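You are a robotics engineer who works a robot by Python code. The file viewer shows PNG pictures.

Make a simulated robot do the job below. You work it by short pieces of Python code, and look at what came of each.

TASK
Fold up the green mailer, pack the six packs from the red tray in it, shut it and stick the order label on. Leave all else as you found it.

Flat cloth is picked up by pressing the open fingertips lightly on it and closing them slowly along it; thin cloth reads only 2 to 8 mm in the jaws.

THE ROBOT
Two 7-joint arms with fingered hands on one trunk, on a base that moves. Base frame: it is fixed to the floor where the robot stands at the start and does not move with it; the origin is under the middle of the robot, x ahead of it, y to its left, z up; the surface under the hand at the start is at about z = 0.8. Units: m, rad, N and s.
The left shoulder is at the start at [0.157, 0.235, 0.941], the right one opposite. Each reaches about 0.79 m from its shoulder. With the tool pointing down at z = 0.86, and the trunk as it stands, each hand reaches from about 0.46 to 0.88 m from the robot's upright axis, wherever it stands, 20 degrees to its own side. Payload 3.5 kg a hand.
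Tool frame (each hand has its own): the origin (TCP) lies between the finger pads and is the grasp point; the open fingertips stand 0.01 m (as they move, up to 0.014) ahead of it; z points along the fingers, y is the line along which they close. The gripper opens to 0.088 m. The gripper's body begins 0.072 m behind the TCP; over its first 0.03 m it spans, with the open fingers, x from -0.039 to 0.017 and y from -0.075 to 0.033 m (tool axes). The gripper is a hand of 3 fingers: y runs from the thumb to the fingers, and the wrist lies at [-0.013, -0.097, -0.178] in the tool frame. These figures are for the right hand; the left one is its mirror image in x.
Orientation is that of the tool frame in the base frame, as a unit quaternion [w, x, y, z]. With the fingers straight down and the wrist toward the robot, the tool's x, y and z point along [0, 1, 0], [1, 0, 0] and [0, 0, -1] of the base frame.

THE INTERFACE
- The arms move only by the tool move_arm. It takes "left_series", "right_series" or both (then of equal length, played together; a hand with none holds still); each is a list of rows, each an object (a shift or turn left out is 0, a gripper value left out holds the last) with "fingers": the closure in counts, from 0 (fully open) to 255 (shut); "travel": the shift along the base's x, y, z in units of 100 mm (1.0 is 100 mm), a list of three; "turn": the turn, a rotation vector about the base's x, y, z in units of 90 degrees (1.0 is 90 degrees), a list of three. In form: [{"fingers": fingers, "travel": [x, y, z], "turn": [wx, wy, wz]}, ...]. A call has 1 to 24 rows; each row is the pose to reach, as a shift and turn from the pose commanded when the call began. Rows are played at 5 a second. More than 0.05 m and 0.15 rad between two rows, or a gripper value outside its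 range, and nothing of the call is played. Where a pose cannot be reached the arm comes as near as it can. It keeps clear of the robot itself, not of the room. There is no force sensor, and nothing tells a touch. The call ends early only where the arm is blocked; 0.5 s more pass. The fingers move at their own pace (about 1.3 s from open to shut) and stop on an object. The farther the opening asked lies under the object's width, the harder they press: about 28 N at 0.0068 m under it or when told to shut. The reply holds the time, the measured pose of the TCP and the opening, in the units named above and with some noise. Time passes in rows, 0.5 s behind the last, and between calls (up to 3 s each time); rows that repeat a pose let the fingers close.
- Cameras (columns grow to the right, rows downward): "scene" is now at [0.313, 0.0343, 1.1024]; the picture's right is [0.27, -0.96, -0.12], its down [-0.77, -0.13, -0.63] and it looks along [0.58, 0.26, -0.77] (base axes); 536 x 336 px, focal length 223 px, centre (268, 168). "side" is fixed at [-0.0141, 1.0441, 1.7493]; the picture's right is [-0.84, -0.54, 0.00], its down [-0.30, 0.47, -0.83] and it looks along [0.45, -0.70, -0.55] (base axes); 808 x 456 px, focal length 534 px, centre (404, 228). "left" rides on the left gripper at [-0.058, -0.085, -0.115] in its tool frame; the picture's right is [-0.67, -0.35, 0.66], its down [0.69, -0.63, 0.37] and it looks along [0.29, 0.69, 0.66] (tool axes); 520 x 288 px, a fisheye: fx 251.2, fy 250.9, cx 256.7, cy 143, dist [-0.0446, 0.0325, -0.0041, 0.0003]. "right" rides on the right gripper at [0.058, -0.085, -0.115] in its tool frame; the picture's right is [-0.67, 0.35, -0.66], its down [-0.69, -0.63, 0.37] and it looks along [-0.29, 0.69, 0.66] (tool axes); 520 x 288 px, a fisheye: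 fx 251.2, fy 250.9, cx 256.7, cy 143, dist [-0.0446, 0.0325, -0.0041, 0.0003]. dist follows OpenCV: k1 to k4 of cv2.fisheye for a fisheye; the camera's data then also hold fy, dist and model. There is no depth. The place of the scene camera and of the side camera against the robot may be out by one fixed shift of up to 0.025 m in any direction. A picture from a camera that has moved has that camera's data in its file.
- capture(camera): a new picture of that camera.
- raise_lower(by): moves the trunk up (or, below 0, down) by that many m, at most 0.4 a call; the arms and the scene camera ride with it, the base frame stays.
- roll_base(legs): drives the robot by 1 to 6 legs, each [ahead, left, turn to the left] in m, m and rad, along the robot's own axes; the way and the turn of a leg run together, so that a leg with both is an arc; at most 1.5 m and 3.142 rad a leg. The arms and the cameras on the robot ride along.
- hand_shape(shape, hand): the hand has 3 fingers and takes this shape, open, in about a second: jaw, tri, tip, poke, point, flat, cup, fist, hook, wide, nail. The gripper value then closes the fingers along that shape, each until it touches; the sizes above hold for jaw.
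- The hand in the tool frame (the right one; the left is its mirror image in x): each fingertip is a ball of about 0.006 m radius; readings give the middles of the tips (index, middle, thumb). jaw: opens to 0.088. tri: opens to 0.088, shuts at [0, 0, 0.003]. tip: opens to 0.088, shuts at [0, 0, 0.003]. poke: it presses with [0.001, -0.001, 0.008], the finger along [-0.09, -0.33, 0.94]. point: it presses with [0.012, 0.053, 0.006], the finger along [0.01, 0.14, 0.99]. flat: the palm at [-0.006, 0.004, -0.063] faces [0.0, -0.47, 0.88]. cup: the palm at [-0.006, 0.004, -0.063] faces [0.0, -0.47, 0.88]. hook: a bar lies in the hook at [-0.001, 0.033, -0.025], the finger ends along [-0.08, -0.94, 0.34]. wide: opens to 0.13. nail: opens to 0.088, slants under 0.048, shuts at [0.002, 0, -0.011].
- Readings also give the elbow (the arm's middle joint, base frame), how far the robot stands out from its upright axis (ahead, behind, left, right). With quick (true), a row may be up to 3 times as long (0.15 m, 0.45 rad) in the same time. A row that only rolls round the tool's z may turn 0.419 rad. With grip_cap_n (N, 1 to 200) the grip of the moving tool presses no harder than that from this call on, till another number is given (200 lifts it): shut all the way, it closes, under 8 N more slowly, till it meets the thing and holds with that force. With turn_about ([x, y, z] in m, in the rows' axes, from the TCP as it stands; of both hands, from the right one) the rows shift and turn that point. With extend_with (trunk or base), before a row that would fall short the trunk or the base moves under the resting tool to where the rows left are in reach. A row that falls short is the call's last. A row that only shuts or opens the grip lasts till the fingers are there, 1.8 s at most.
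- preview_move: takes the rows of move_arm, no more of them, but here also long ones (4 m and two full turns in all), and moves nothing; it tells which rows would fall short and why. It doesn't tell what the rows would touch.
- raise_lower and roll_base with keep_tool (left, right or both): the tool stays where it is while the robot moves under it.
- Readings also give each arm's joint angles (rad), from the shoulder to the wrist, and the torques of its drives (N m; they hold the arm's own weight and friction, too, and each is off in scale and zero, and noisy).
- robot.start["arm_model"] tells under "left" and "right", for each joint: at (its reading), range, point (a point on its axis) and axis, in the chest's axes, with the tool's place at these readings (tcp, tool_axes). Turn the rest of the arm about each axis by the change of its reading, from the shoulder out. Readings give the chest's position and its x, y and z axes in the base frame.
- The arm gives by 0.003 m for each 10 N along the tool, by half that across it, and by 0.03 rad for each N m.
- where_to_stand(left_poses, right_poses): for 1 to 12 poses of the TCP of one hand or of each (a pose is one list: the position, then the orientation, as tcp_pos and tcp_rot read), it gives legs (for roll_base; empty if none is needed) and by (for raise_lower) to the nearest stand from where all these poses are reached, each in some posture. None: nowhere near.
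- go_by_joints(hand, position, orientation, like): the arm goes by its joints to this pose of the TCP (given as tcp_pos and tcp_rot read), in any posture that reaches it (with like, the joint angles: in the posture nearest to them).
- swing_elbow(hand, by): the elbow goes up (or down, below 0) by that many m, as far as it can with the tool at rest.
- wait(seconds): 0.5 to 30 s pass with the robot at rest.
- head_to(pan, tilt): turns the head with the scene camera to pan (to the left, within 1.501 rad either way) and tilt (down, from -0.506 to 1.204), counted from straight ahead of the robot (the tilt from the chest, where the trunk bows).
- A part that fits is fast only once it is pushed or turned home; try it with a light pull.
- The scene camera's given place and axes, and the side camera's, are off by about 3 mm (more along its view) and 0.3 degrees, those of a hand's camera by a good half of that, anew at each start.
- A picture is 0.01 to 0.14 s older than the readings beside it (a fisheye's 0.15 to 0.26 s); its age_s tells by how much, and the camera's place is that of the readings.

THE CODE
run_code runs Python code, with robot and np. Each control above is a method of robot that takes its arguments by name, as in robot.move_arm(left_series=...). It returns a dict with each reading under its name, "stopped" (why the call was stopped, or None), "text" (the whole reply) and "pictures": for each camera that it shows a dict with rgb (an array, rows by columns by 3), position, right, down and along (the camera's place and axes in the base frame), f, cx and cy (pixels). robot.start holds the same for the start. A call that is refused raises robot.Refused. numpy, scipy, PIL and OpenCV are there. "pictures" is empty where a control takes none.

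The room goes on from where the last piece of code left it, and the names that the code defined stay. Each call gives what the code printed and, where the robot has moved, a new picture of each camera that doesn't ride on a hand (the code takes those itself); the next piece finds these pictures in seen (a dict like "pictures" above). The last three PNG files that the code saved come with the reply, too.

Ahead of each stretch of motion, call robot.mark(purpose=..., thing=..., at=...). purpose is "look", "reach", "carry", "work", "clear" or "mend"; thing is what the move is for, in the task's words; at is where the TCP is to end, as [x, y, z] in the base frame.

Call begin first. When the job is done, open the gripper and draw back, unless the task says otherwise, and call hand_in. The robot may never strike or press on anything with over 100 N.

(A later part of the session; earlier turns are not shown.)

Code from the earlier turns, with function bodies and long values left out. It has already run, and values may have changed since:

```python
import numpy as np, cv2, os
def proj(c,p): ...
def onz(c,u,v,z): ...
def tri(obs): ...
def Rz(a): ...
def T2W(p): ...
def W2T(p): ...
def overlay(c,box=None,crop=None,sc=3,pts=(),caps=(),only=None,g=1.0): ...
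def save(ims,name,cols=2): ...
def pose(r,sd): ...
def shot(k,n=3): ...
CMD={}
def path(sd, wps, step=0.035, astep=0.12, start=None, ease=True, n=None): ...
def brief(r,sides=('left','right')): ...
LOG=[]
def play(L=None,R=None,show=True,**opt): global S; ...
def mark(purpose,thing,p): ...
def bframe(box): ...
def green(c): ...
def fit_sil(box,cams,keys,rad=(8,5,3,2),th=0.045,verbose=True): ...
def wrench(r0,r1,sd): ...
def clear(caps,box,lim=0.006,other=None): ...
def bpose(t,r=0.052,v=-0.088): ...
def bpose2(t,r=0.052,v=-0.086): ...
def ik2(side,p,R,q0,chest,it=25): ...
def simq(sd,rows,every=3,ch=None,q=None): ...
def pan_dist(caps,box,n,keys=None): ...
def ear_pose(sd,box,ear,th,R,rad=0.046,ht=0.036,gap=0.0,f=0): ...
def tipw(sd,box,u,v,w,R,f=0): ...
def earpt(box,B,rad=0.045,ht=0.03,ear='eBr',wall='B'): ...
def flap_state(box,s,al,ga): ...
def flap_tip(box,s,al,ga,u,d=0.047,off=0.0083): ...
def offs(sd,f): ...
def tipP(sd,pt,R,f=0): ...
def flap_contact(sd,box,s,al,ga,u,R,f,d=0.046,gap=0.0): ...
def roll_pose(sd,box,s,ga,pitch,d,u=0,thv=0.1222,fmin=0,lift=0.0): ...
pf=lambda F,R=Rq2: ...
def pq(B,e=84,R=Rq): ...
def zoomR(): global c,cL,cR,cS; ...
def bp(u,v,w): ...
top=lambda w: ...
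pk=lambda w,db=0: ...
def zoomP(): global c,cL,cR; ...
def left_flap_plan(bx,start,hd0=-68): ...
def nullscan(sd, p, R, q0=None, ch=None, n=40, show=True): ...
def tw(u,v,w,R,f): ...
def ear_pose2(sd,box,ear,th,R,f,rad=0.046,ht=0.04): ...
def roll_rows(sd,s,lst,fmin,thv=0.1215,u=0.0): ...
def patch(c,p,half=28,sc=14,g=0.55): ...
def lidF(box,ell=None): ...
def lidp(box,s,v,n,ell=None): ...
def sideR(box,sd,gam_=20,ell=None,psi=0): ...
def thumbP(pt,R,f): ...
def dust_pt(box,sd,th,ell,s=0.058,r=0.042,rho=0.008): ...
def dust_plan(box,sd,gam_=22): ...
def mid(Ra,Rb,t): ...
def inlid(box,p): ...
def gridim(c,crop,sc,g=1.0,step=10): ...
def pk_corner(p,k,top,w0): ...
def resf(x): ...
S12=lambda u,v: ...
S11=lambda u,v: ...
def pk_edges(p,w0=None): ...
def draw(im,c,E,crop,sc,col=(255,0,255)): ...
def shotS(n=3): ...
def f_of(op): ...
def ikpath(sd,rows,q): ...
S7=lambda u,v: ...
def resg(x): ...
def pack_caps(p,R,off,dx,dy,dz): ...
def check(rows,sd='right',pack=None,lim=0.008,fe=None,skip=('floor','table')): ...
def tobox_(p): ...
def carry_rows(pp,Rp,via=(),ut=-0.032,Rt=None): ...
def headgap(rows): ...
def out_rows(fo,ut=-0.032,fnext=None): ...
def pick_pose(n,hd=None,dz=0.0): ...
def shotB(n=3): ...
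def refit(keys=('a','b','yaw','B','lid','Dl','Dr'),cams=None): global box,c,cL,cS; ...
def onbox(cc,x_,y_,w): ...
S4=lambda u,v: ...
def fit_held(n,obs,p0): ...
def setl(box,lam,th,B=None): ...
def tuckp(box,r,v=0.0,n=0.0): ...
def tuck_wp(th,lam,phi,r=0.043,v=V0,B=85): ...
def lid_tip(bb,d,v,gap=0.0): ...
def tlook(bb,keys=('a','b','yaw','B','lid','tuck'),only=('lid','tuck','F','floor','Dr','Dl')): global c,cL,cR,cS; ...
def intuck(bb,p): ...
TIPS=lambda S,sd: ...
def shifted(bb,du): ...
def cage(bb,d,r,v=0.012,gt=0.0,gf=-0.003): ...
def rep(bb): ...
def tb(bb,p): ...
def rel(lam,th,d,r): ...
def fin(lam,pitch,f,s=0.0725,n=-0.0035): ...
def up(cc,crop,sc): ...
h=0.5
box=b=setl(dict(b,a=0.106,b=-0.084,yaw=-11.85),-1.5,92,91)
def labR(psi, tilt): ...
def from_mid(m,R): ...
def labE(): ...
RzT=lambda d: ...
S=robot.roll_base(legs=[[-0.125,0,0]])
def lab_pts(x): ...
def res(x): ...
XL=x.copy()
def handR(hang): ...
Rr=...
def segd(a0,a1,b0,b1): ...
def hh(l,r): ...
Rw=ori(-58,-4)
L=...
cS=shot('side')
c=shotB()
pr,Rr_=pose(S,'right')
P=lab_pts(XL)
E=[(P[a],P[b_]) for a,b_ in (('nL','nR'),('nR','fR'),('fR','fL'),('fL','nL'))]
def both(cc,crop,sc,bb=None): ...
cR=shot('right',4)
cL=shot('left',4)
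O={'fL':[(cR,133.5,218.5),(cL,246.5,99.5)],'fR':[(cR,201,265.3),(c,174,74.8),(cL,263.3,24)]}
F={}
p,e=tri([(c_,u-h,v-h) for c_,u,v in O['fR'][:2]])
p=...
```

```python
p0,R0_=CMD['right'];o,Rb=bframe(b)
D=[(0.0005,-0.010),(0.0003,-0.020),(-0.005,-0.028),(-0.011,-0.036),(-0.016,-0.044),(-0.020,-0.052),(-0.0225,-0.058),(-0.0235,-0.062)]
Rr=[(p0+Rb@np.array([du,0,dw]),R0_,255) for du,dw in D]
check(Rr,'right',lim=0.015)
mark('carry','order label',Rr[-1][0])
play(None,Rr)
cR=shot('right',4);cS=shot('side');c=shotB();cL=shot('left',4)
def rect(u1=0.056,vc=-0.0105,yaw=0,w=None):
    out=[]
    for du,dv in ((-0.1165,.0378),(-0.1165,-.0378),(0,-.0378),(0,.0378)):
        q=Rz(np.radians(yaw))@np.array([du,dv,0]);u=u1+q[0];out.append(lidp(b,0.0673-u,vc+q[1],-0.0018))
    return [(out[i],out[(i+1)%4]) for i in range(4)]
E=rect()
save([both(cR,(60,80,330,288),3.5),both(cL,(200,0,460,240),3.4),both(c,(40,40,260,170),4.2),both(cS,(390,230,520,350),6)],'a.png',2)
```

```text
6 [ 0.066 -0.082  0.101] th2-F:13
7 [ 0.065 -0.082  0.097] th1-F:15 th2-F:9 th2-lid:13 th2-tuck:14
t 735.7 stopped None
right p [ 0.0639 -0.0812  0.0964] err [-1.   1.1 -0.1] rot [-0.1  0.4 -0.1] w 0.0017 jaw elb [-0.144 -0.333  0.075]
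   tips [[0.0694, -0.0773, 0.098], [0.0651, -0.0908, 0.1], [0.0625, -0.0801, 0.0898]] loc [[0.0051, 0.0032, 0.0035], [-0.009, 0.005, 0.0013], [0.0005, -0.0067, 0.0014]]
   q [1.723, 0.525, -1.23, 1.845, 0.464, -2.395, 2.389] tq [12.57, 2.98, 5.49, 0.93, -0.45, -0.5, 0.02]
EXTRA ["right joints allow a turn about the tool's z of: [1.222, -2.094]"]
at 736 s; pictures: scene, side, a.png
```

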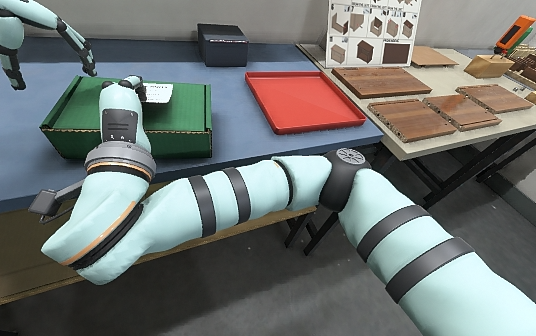

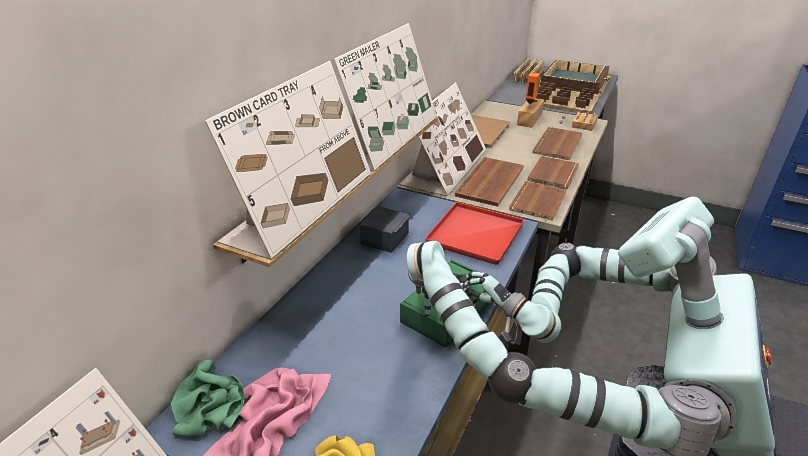

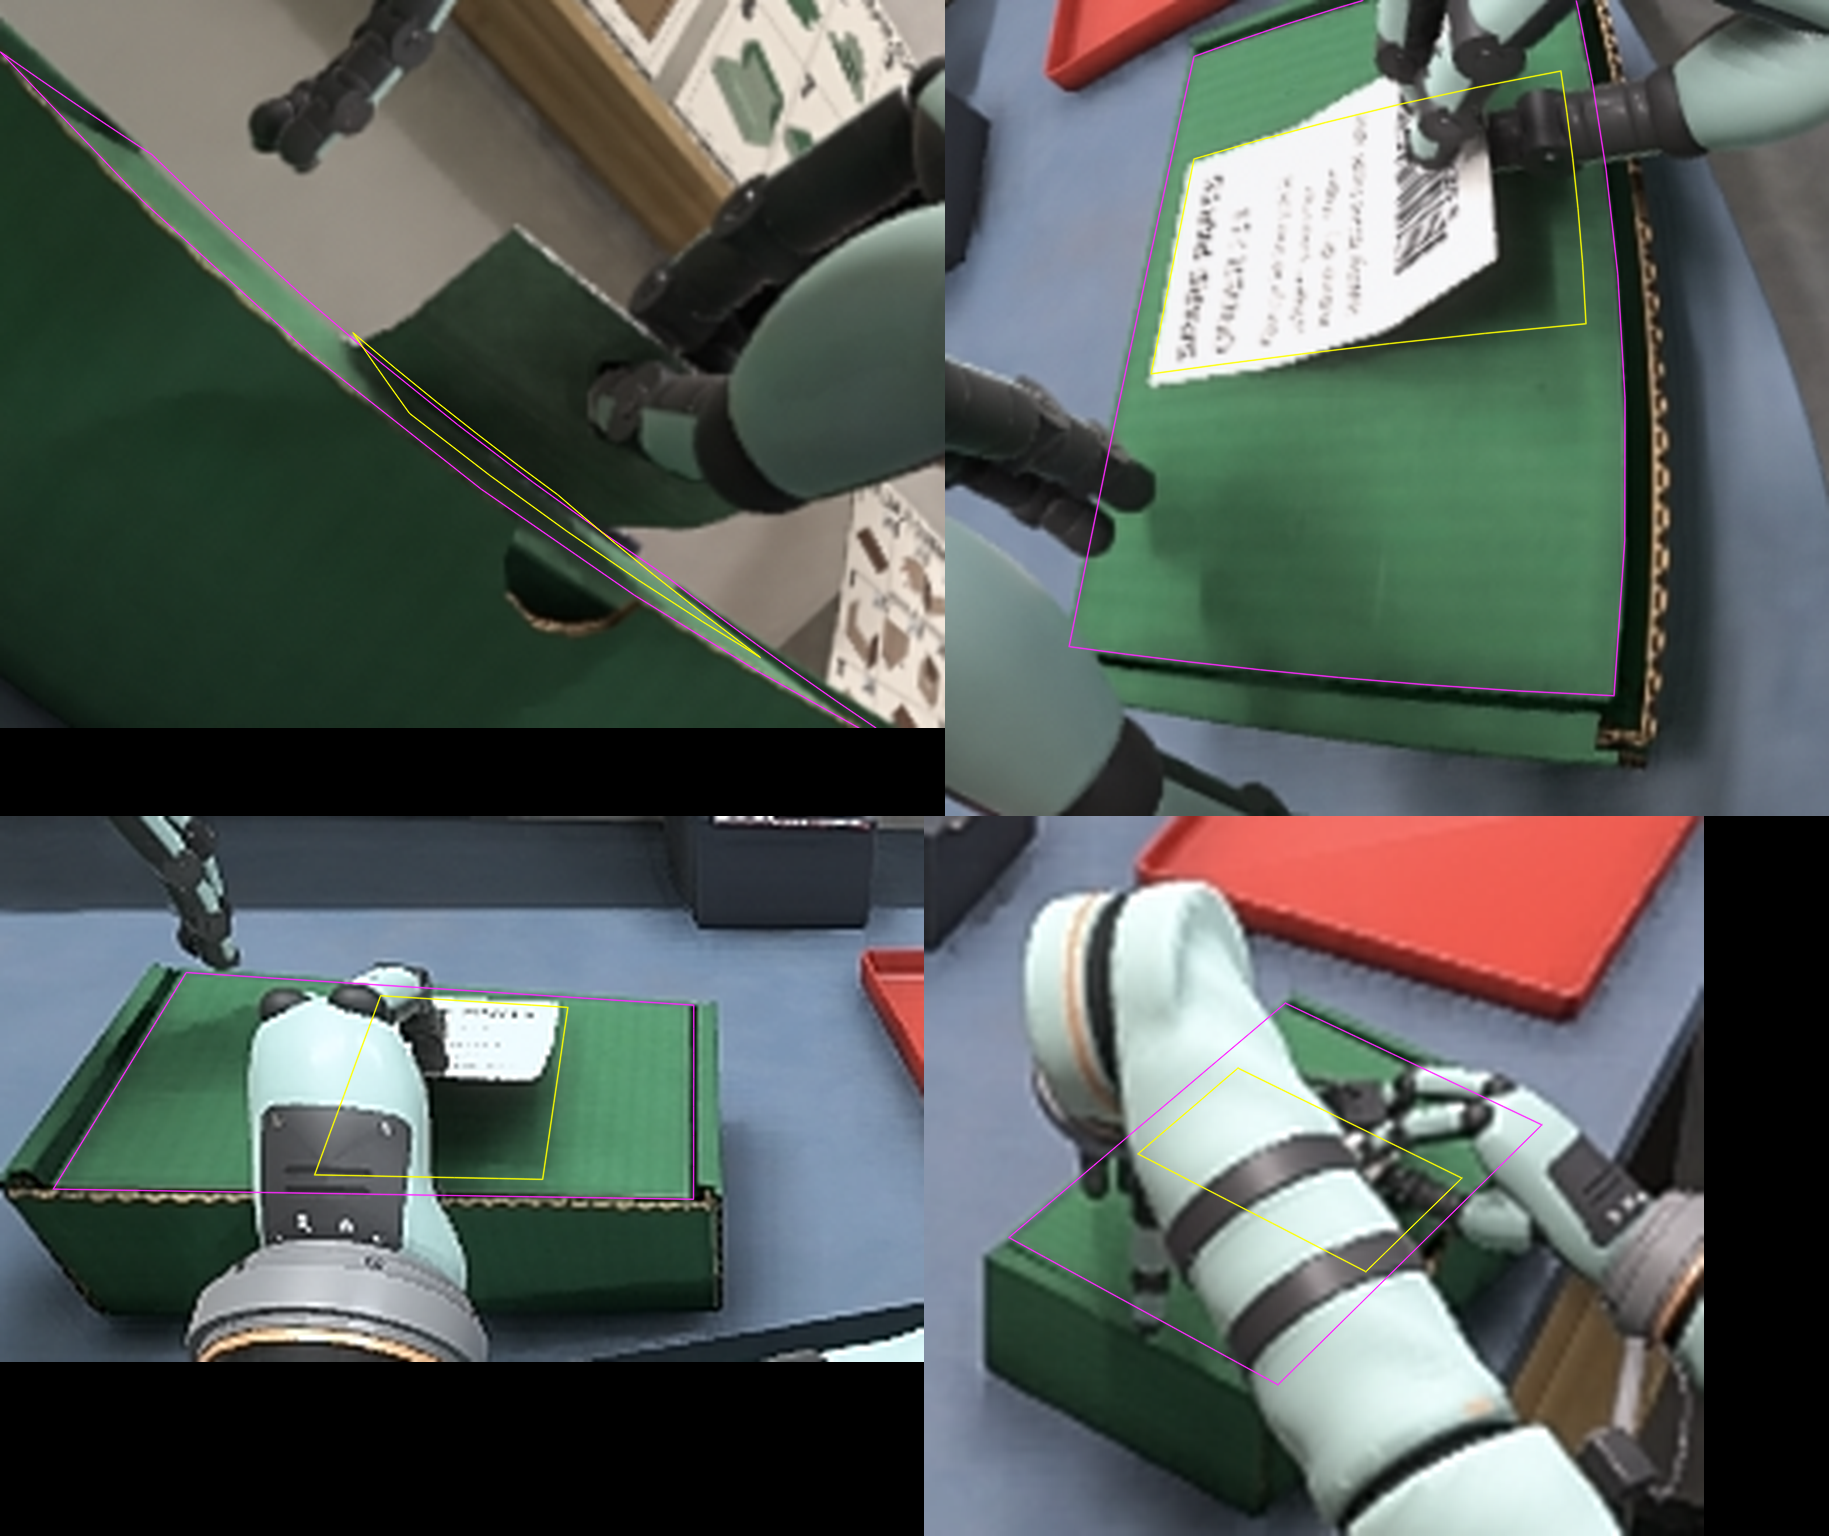

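```python
VC=-0.0085
def onlid(u,v,gap): return lidp(b,0.0673-u,v,-(0.0078+gap))
print(onlid(0.04,VC,0),onlid(-0.05,VC,0))
L=path('left',[(tipP('left',onlid(0.039,0.02,0.018),Rw,40),Rw,40,0.025),(tipP('left',onlid(0.040,VC+0.002,0.008),Rw,40),Rw,40,0.015),(tipP('left',onlid(0.040,VC,-0.0045),Rw,40),Rw,40,0.006)])
print(len(L),[round(float(hh(l,(CMD['right'][0],CMD['right'][1],255))[0]),3) for l in L])
mark('work','order label',L[-1][0])
S0=S;play(L,None);print(wrench(S0,S,'left'))
cR=shot('right',4);cS=shot('side');c=shotB();cL=shot('left',4)
save([both(cR,(60,80,330,288),3.5),both(cL,(180,40,460,288),3.3)],'a.png',2)
```

```text
[ 0.1443 -0.1007  0.0734] [ 0.0562 -0.0822  0.0711]
8 [0.074, 0.063, 0.057, 0.05, 0.04, 0.037, 0.035, 0.034]
t 737.7 stopped None
left p [ 0.1192 -0.0655  0.0799] err [-1.   0.2  5.4] rot [-0.5 -0.7  0.4] w 0.0741 jaw elb [-0.14   0.18   0.175]
   tips [[0.1374, -0.1038, 0.0748], [0.1492, -0.0968, 0.0754], [0.0955, -0.0282, 0.0811]] loc [[-0.0051, 0.0423, 0.0027], [0.0086, 0.0427, 0.0022], [0.0001, -0.0442, 0.0013]]
   q [1.993, 0.614, -0.932, 0.97, 2.004, -1.588, 0.241] tq [10.24, 1.71, 1.14, 0.59, -0.07, -0.6, 0.01]
EXTRA ["left joints allow a turn about the tool's z of: [0.349, -1.92]"]
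[ 0.7  0.5 11.3]
at 738 s; pictures: scene, side, a.png
```

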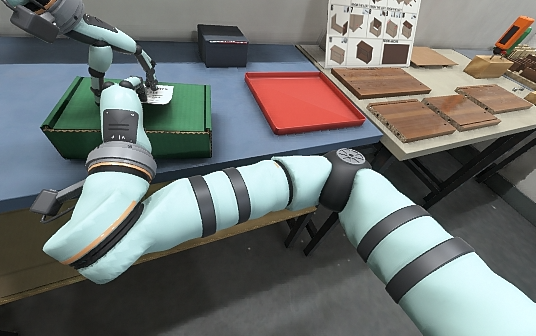

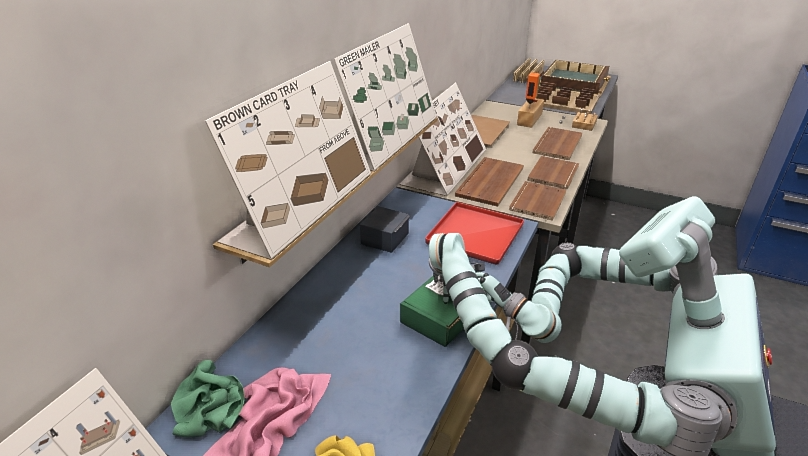

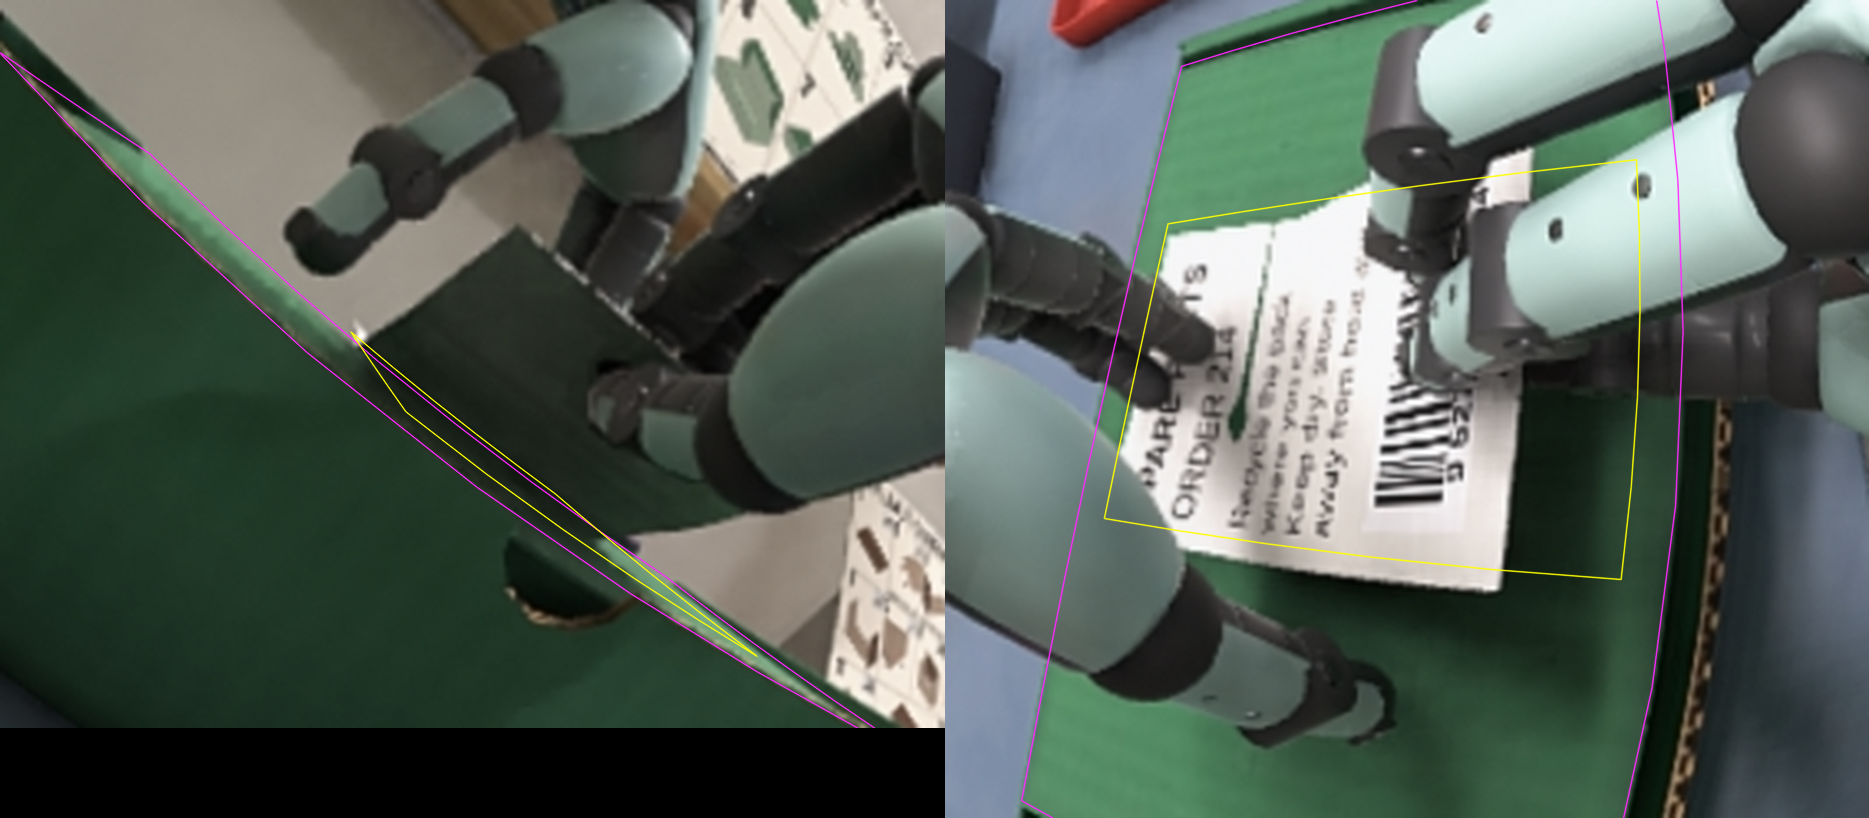

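```python
p0,R0_=CMD['right']
D=[(0,0.001,230),(-0.001,0.003,200),(-0.006,0.004,200),(-0.016,0.004,200),(-0.028,0.004,200),(-0.041,0.003,200),(-0.052,0.0,200)]
Rr=[(p0+Rb@np.array([du,0,dw]),R0_,f) for du,dw,f in D]
check(Rr,'right',lim=0.01)
mark('clear','order label',Rr[-1][0])
play(None,Rr)
cR=shot('right',4);cS=shot('side');c=shotB();cL=shot('left',4)
E=rect(0.057,VC)
save([both(cR,(60,80,330,288),3.5),both(cL,(180,40,460,288),3.3),both(c,(40,40,260,170),4.2)],'a.png',2)
```

```text
0 [ 0.065 -0.082  0.098] th2-F:8
1 [ 0.064 -0.082  0.1  ] th2-F:9
t 740.2 stopped None
right p [ 0.0141 -0.0694  0.0972] err [0.1 2.2 0.7] rot [-0.1  0.4 -0.1] w 0.0204 jaw elb [-0.15  -0.316  0.037]
   tips [[0.024, -0.0676, 0.1095], [0.0213, -0.0803, 0.1087], [0.0093, -0.0675, 0.0803]] loc [[0.0044, 0.015, 0.0031], [-0.0086, 0.0148, 0.0034], [0.0001, -0.0175, 0.0027]]
   q [1.611, 0.428, -1.143, 1.96, 0.429, -2.574, 2.339] tq [12.26, 2.28, 5.18, 1.02, -0.44, -0.35, 0.05]
EXTRA ["right joints allow a turn about the tool's z of: [1.047, -4.538]"]
at 740 s; pictures: scene, side, a.png
```

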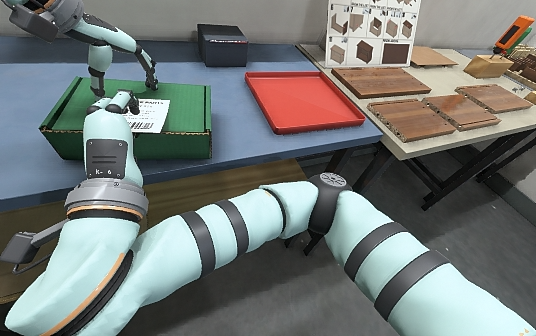

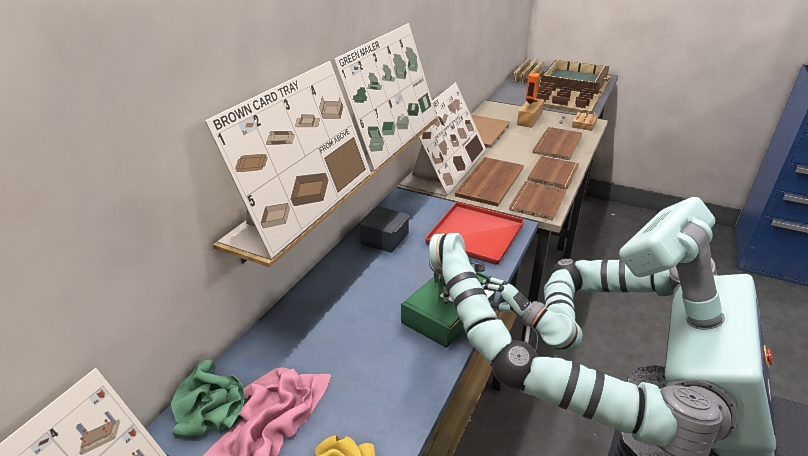

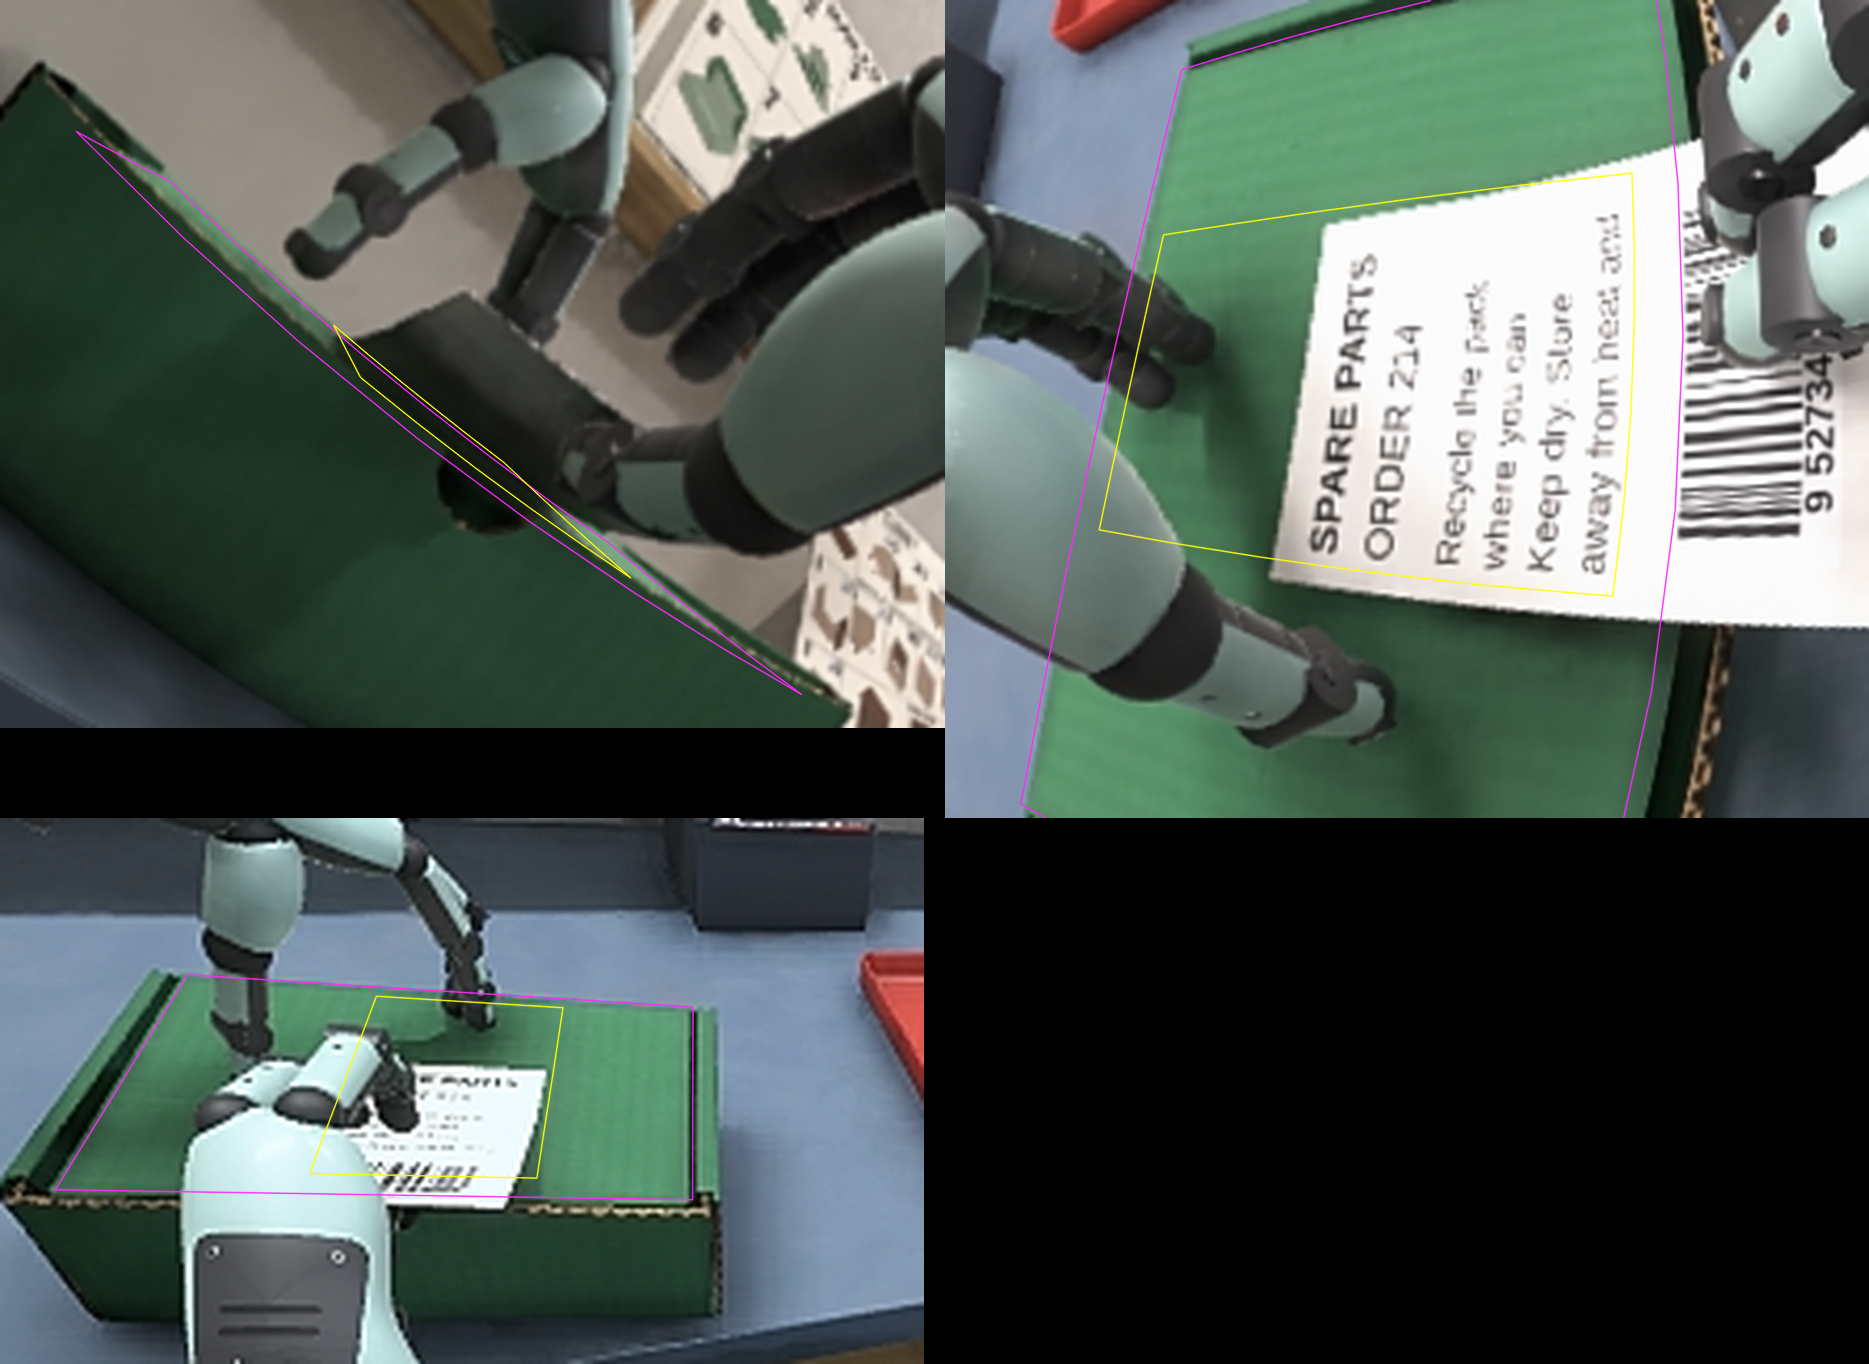

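```python
cR=shot('right',5);cL=shot('left',5);cS=shot('side',5)
print(brief(S))
save([gridim(cR,(140,140,290,260),6,0.55),gridim(cL,(370,40,520,250),4.2,1.3),gridim(cS,(440,255,530,325),10,1.0),gridim(c,(100,80,190,145),10,1.3)],'a.png',2)
print(wrench(LOG[-2],S,'right'),wrench(S0,S,'left'))
```

```text
t 740.2 stopped None
left p [ 0.1192 -0.0674  0.0793] err [-0.9 -1.6  4.8] rot [-0.7 -0.7  0.2] w 0.0742 jaw elb [-0.136  0.179  0.174]
   tips [[0.1384, -0.1073, 0.0736], [0.1492, -0.0987, 0.0748], [0.0958, -0.0299, 0.0804]] loc [[-0.0051, 0.0443, 0.0033], [0.0086, 0.0427, 0.0022], [0.0001, -0.0442, 0.0013]]
   q [1.993, 0.616, -0.93, 0.97, 2.005, -1.588, 0.237] tq [11.2, 2.71, 1.01, 0.04, -0.46, -0.53, 0.05]
right p [ 0.0141 -0.0694  0.0972] err [0.1 2.2 0.7] rot [-0.1  0.4 -0.1] w 0.0204 jaw elb [-0.15  -0.316  0.037]
   tips [[0.024, -0.0676, 0.1095], [0.0213, -0.0803, 0.1087], [0.0093, -0.0675, 0.0803]] loc [[0.0044, 0.015, 0.0031], [-0.0086, 0.0148, 0.0034], [0.0001, -0.0175, 0.0027]]
   q [1.611, 0.428, -1.143, 1.96, 0.429, -2.574, 2.339] tq [12.26, 2.28, 5.18, 1.02, -0.44, -0.35, 0.05]
EXTRA ["right joints allow a turn about the tool's z of: [1.047, -4.538]"]
None
[1.8 0.9 1.3] [-1.7 -0.  10. ]
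at 740 s; pictures: a.png
```

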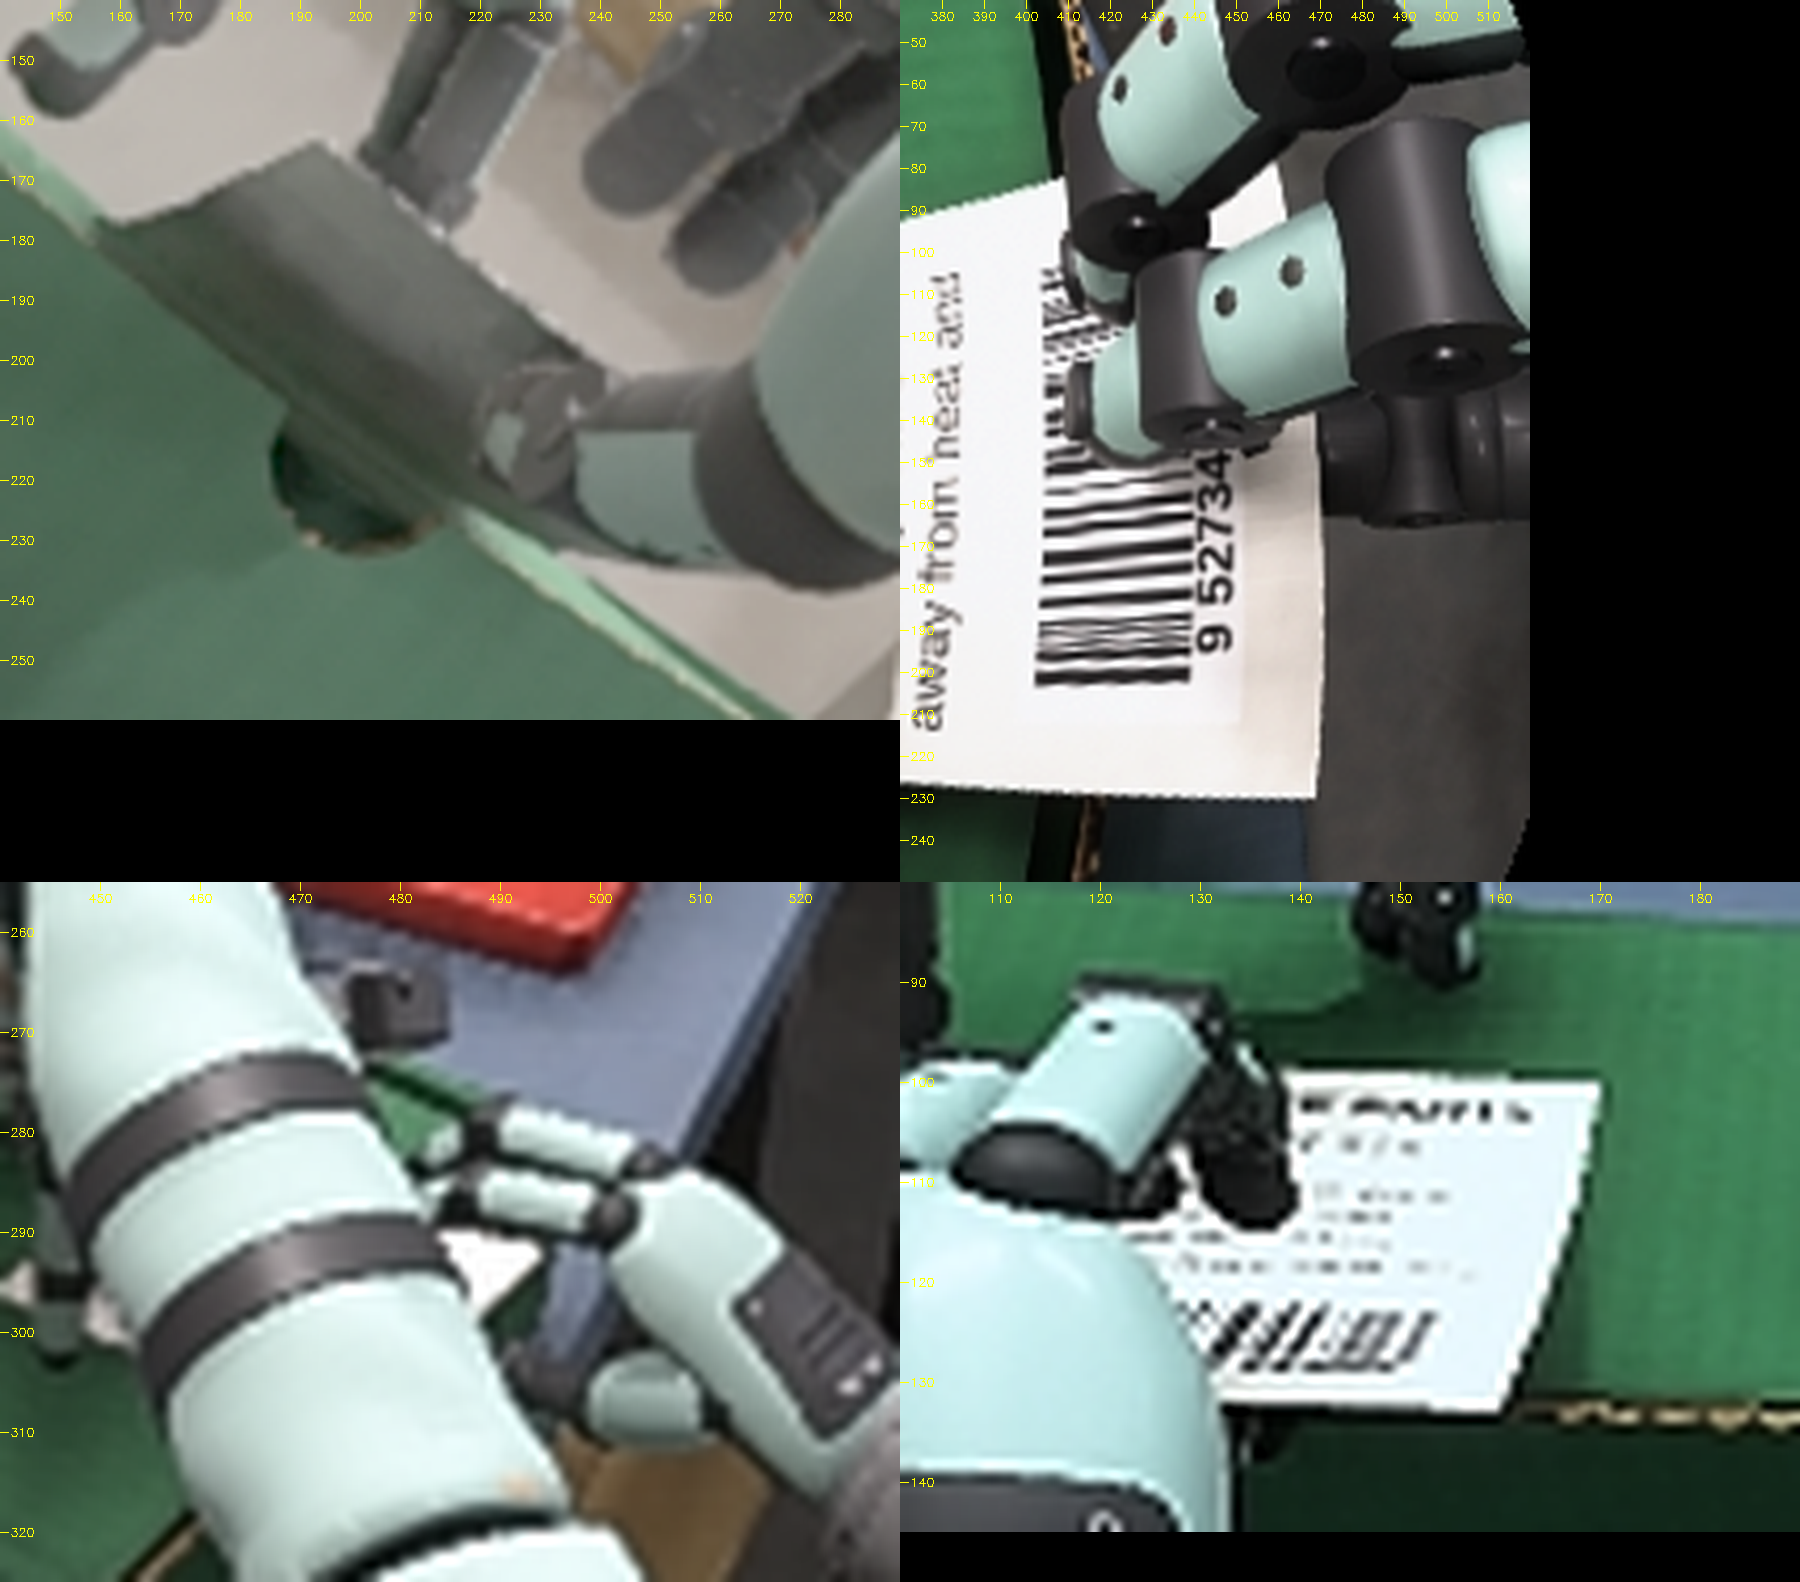

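```python
b2=fit_sil(b,[c,cS,cL,cR],['a','b','yaw'],rad=(5,4,3,2))
O={'nL':[(cR,193,163.5),(cL,469,229.8)],'nR':[(cL,459,78),(c,160.3,133),(cS,494.5,291.5)],'fR':[(cL,180+(1324-945)/3.3,40+226/3.3),(c,170.2,100)]}
for k,o_ in O.items():
    p,e=tri([(c_,u-h,v-h) for c_,u,v in o_]);print(k,tb(b2,W2T(p)).round(4),np.round(np.array(e)*1000,1))
for nm,(u,v) in {'fR':(180+(1324-945)/3.3,40+226/3.3),'fL':(180+(1271-945)/3.3,40+578/3.3)}.items(): print(nm,tb(b2,W2T(onz(cL,u-h,v-h,0.8+0.067))).round(4))
pr,Rr_=pose(S,'right');th=pr+Rr_@np.array(S['right_fingertips'][2]);print('thumb',tb(b2,th).round(4),proj(cL,T2W(th)[None]),proj(cL,T2W(th+[0,0,0.006])[None]),proj(cR,T2W(th)[None]))
print(S['text'][:1500])
```

```text
{'a': 0.1037, 'b': -0.0823, 'yaw': -11.7515} 672 med 0.37
nL [-0.1002  0.0312  0.0856] [0.1 0.1]
nR [-0.0992 -0.0428  0.0854] [3.8 2.1 2. ]
fR [ 0.0125 -0.0441  0.066 ] [0.4 0.4]
fR [ 0.0123 -0.0439  0.0656]
fL [0.0109 0.0316 0.0656]
thumb [-0.0955 -0.0047  0.0789] [[458.7488 148.8672]] [[459.6356 144.5808]] [[230.2099 210.1694]]
time_s: 740.2
left_tcp_pos: [0.4842, 0.1168, 0.8793]
left_tcp_rot: [-0.026, 0.943, 0.332, -0.007]
left_grip_width: 0.0742
left_shape: jaw
left_fingertips: [[-0.0051, 0.0443, 0.0033], [0.0086, 0.0427, 0.0022], [0.0001, -0.0442, 0.0013]]
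left_joint angles: [1.993, 0.616, -0.93, 0.97, 2.005, -1.588, 0.237]
left_joint torques: [11.2, 2.71, 1.01, 0.04, -0.46, -0.53, 0.05]
left_elbow: [0.2022, 0.3322, 0.9737]
right_tcp_pos: [0.38, 0.1027, 0.8972]
right_tcp_rot: [0.385, 0.637, 0.557, 0.368]
right_grip_width: 0.0204
right_shape: jaw
right_fingertips: [[0.0044, 0.015, 0.0031], [-0.0086, 0.0148, 0.0034], [0.0001, -0.0175, 0.0027]]
right_joint angles: [1.611, 0.428, -1.143, 1.96, 0.429, -2.574, 2.339]
right_joint torques: [12.26, 2.28, 5.18, 1.02, -0.44, -0.35, 0.05]
right_elbow: [0.2452, -0.1614, 0.8375]
right joints allow a turn about the tool's z of: [1.047, -4.538]
trunk travel left (down, up): [-0.048, 0.406]
robot x, y, heading: [-0.2239, 0.0235, 0.113]
stands out: [0.763, 0.247, 0.337, 0.313]
chest position: [-0.1265, 0.0346, 0.9459]
chest axes: [[0.9011, 0.1035, -0.4212], [-0.1143, 0.9934, -0.0005], [0.4183, 0.0486, 0.907]]
head pan, tilt: [-0.421, 0.45]
at 740 s; pictures: none, as the robot has not moved
```

```python
box=b=b2;o,Rb=bframe(b)
p0,R0_=CMD['right']
L=path('left',[(tipP('left',onlid(0.040,VC+0.004,0.012),Rw,40),Rw,40,0.012),(tipP('left',onlid(0.038,0.07,0.026),Rw,40),Rw,40,0.03)],ease=False)
n=len(L);print(n)
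Rr=[(p0+Rb@np.array([0.0065*min(1,(i+1)/3),0,-0.001]),R0_,200 if i<n-2 else 215) for i in range(n)]
Rr.append((Rr[-1][0],R0_,255))
mark('mend','order label',Rr[-1][0])
t0=S['time_s'];play(L,Rr,grip_cap_n=8);print(S['time_s']-t0)
cR=shot('right',4);cS=shot('side');c=shotB();cL=shot('left',4)
E=rect(0.0117,-0.006)
save([both(cR,(60,80,330,288),3.5),both(cL,(200,0,520,240),3),both(c,(40,40,260,170),4.2)],'a.png',2)
```

```text
4
t 742.9 stopped None
left p [0.1301 0.0129 0.1058] err [-1.  -0.5  0.8] rot [-0.1  0.1  0.2] w 0.0742 jaw elb [-0.143  0.222  0.186]
   tips [[0.1492, -0.027, 0.0995], [0.1622, -0.0181, 0.0994], [0.1067, 0.0504, 0.1075]] loc [[-0.0051, 0.0443, 0.0033], [0.0106, 0.0437, 0.0034], [0.0001, -0.0442, 0.0013]]
   q [1.99, 0.745, -0.867, 0.937, 2.119, -1.731, 0.161] tq [16.58, 3.75, 4.1, 1.09, 0.13, 0.3, 0.03]
right p [ 0.0201 -0.0718  0.0958] err [-0.3  1.2  0.3] rot [-0.1  0.4 -0.1] w 0.008 jaw elb [-0.152 -0.319  0.041]
   tips [[0.0259, -0.0679, 0.1002], [0.0225, -0.0815, 0.1003], [0.0195, -0.0702, 0.092]] loc [[0.0053, 0.0059, 0.0025], [-0.0087, 0.0063, 0.002], [0.0013, -0.0039, 0.0008]]
   q [1.618, 0.438, -1.147, 1.953, 0.426, -2.555, 2.335] tq [11.9, 1.31, 4.62, 1.27, -0.52, -0.38, 0.04]
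EXTRA ["left joints allow a turn about the tool's z of: [0.349, -2.094]", "right joints allow a turn about the tool's z of: [1.222, -4.538]"]
2.699999999999932
at 743 s; pictures: scene, side, a.png
```

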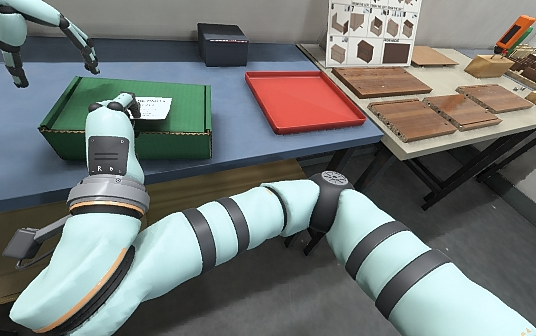

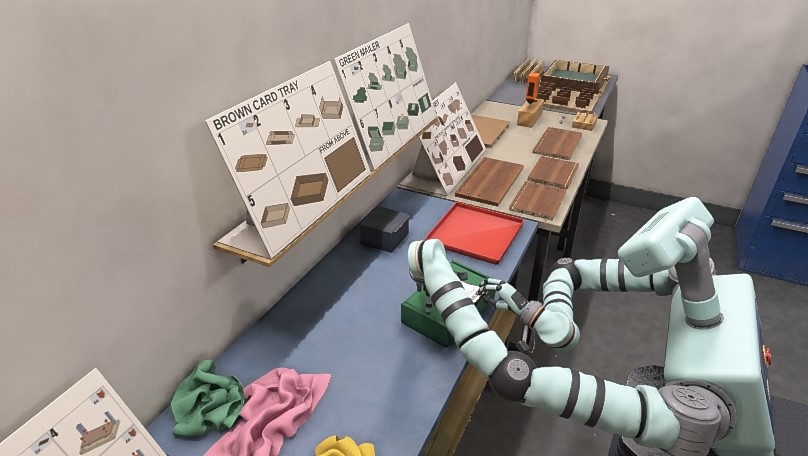

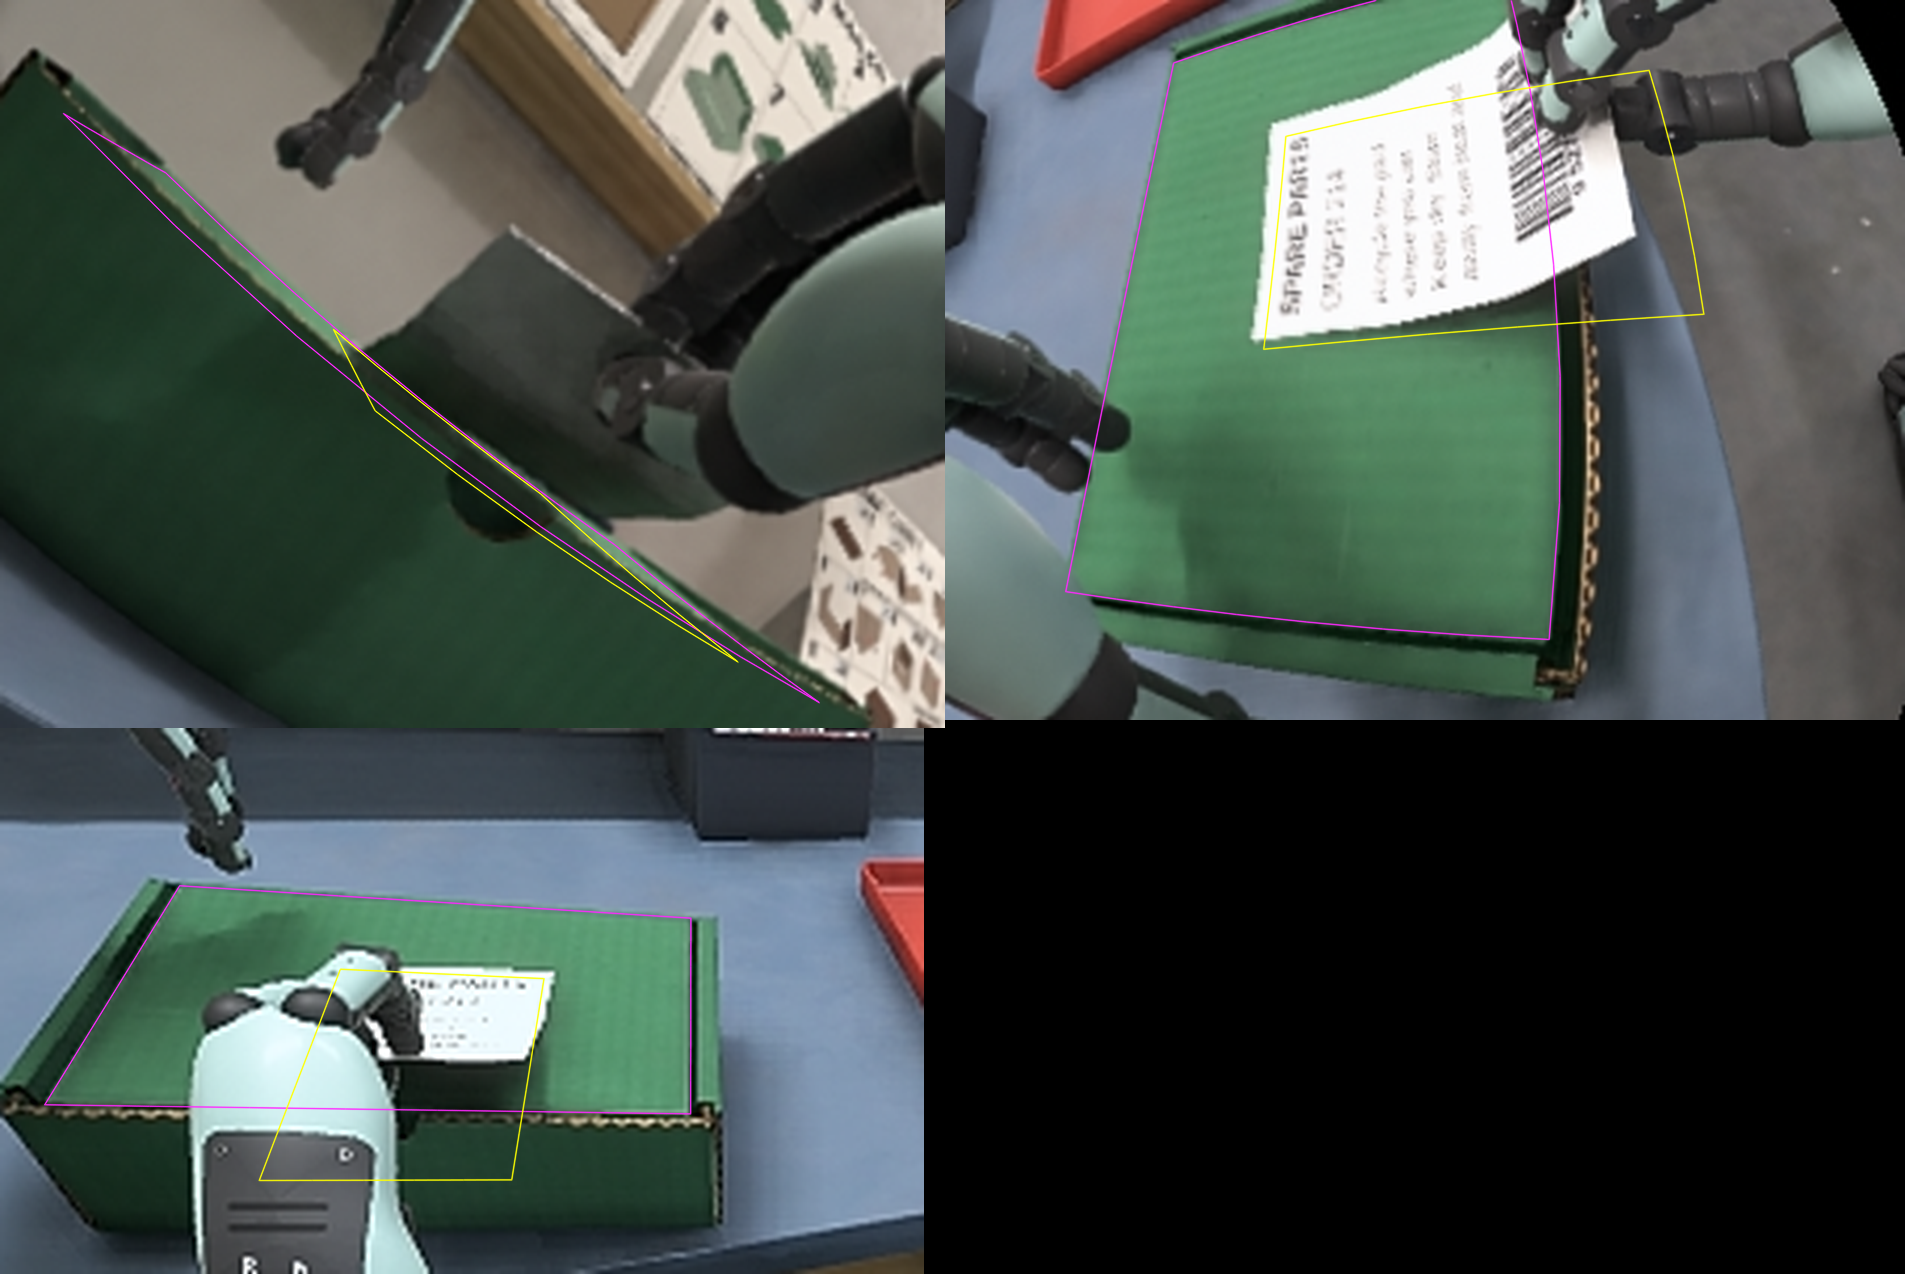

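```python
fe=[tb(b,W2T(onz(cL,u-h,v-h,0.8+0.0675))) for u,v in ((308.3,41.3),(302.7,113.3))];print(np.round(fe,4))
du=0.0565-np.mean([f[0] for f in fe]);yw=np.degrees(np.arctan2(-(fe[1][0]-fe[0][0]),fe[1][1]-fe[0][1]));print(du,yw)
p0,R0_=CMD['right'];R1=RzT(-yw)@R0_
Rr=path('right',[(p0+Rb@np.array([du*0.5,0,0.004]),mid(R0_,R1,0.5),255,0.009),(p0+Rb@np.array([du,0,0.0]),R1,255,0.009)])
check(Rr,'right',lim=0.008)
mark('mend','order label',Rr[-1][0])
play(None,Rr)
cR=shot('right',4);cS=shot('side');c=shotB();cL=shot('left',4)
E=rect(0.0565,-0.009)
save([both(cR,(60,80,330,288),3.5),both(cL,(200,0,460,240),3.6),both(c,(40,40,260,170),4.2)],'a.png',2)
```

```text
[[ 0.0195 -0.0515  0.0661]
 [ 0.0166  0.0284  0.0661]]
0.038473167805895395 2.0420093363455885
t 744.5 stopped None
right p [ 0.0584 -0.0799  0.0963] err [0.4 0.8 0.8] rot [-0.1  0.   0.1] w 0.0041 jaw elb [-0.148 -0.329  0.062]
   tips [[0.0644, -0.0755, 0.1002], [0.0614, -0.0901, 0.1014], [0.0581, -0.0796, 0.0935]] loc [[0.006, 0.0053, 0.0027], [-0.0088, 0.0073, 0.0026], [0.0001, -0.0027, 0.0009]]
   q [1.681, 0.483, -1.185, 1.841, 0.429, -2.443, 2.36] tq [13.14, 2.57, 5.06, 0.95, -0.46, -0.34, 0.05]
EXTRA ["right joints allow a turn about the tool's z of: [1.222, -4.363]"]
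at 744 s; pictures: scene, side, a.png
```

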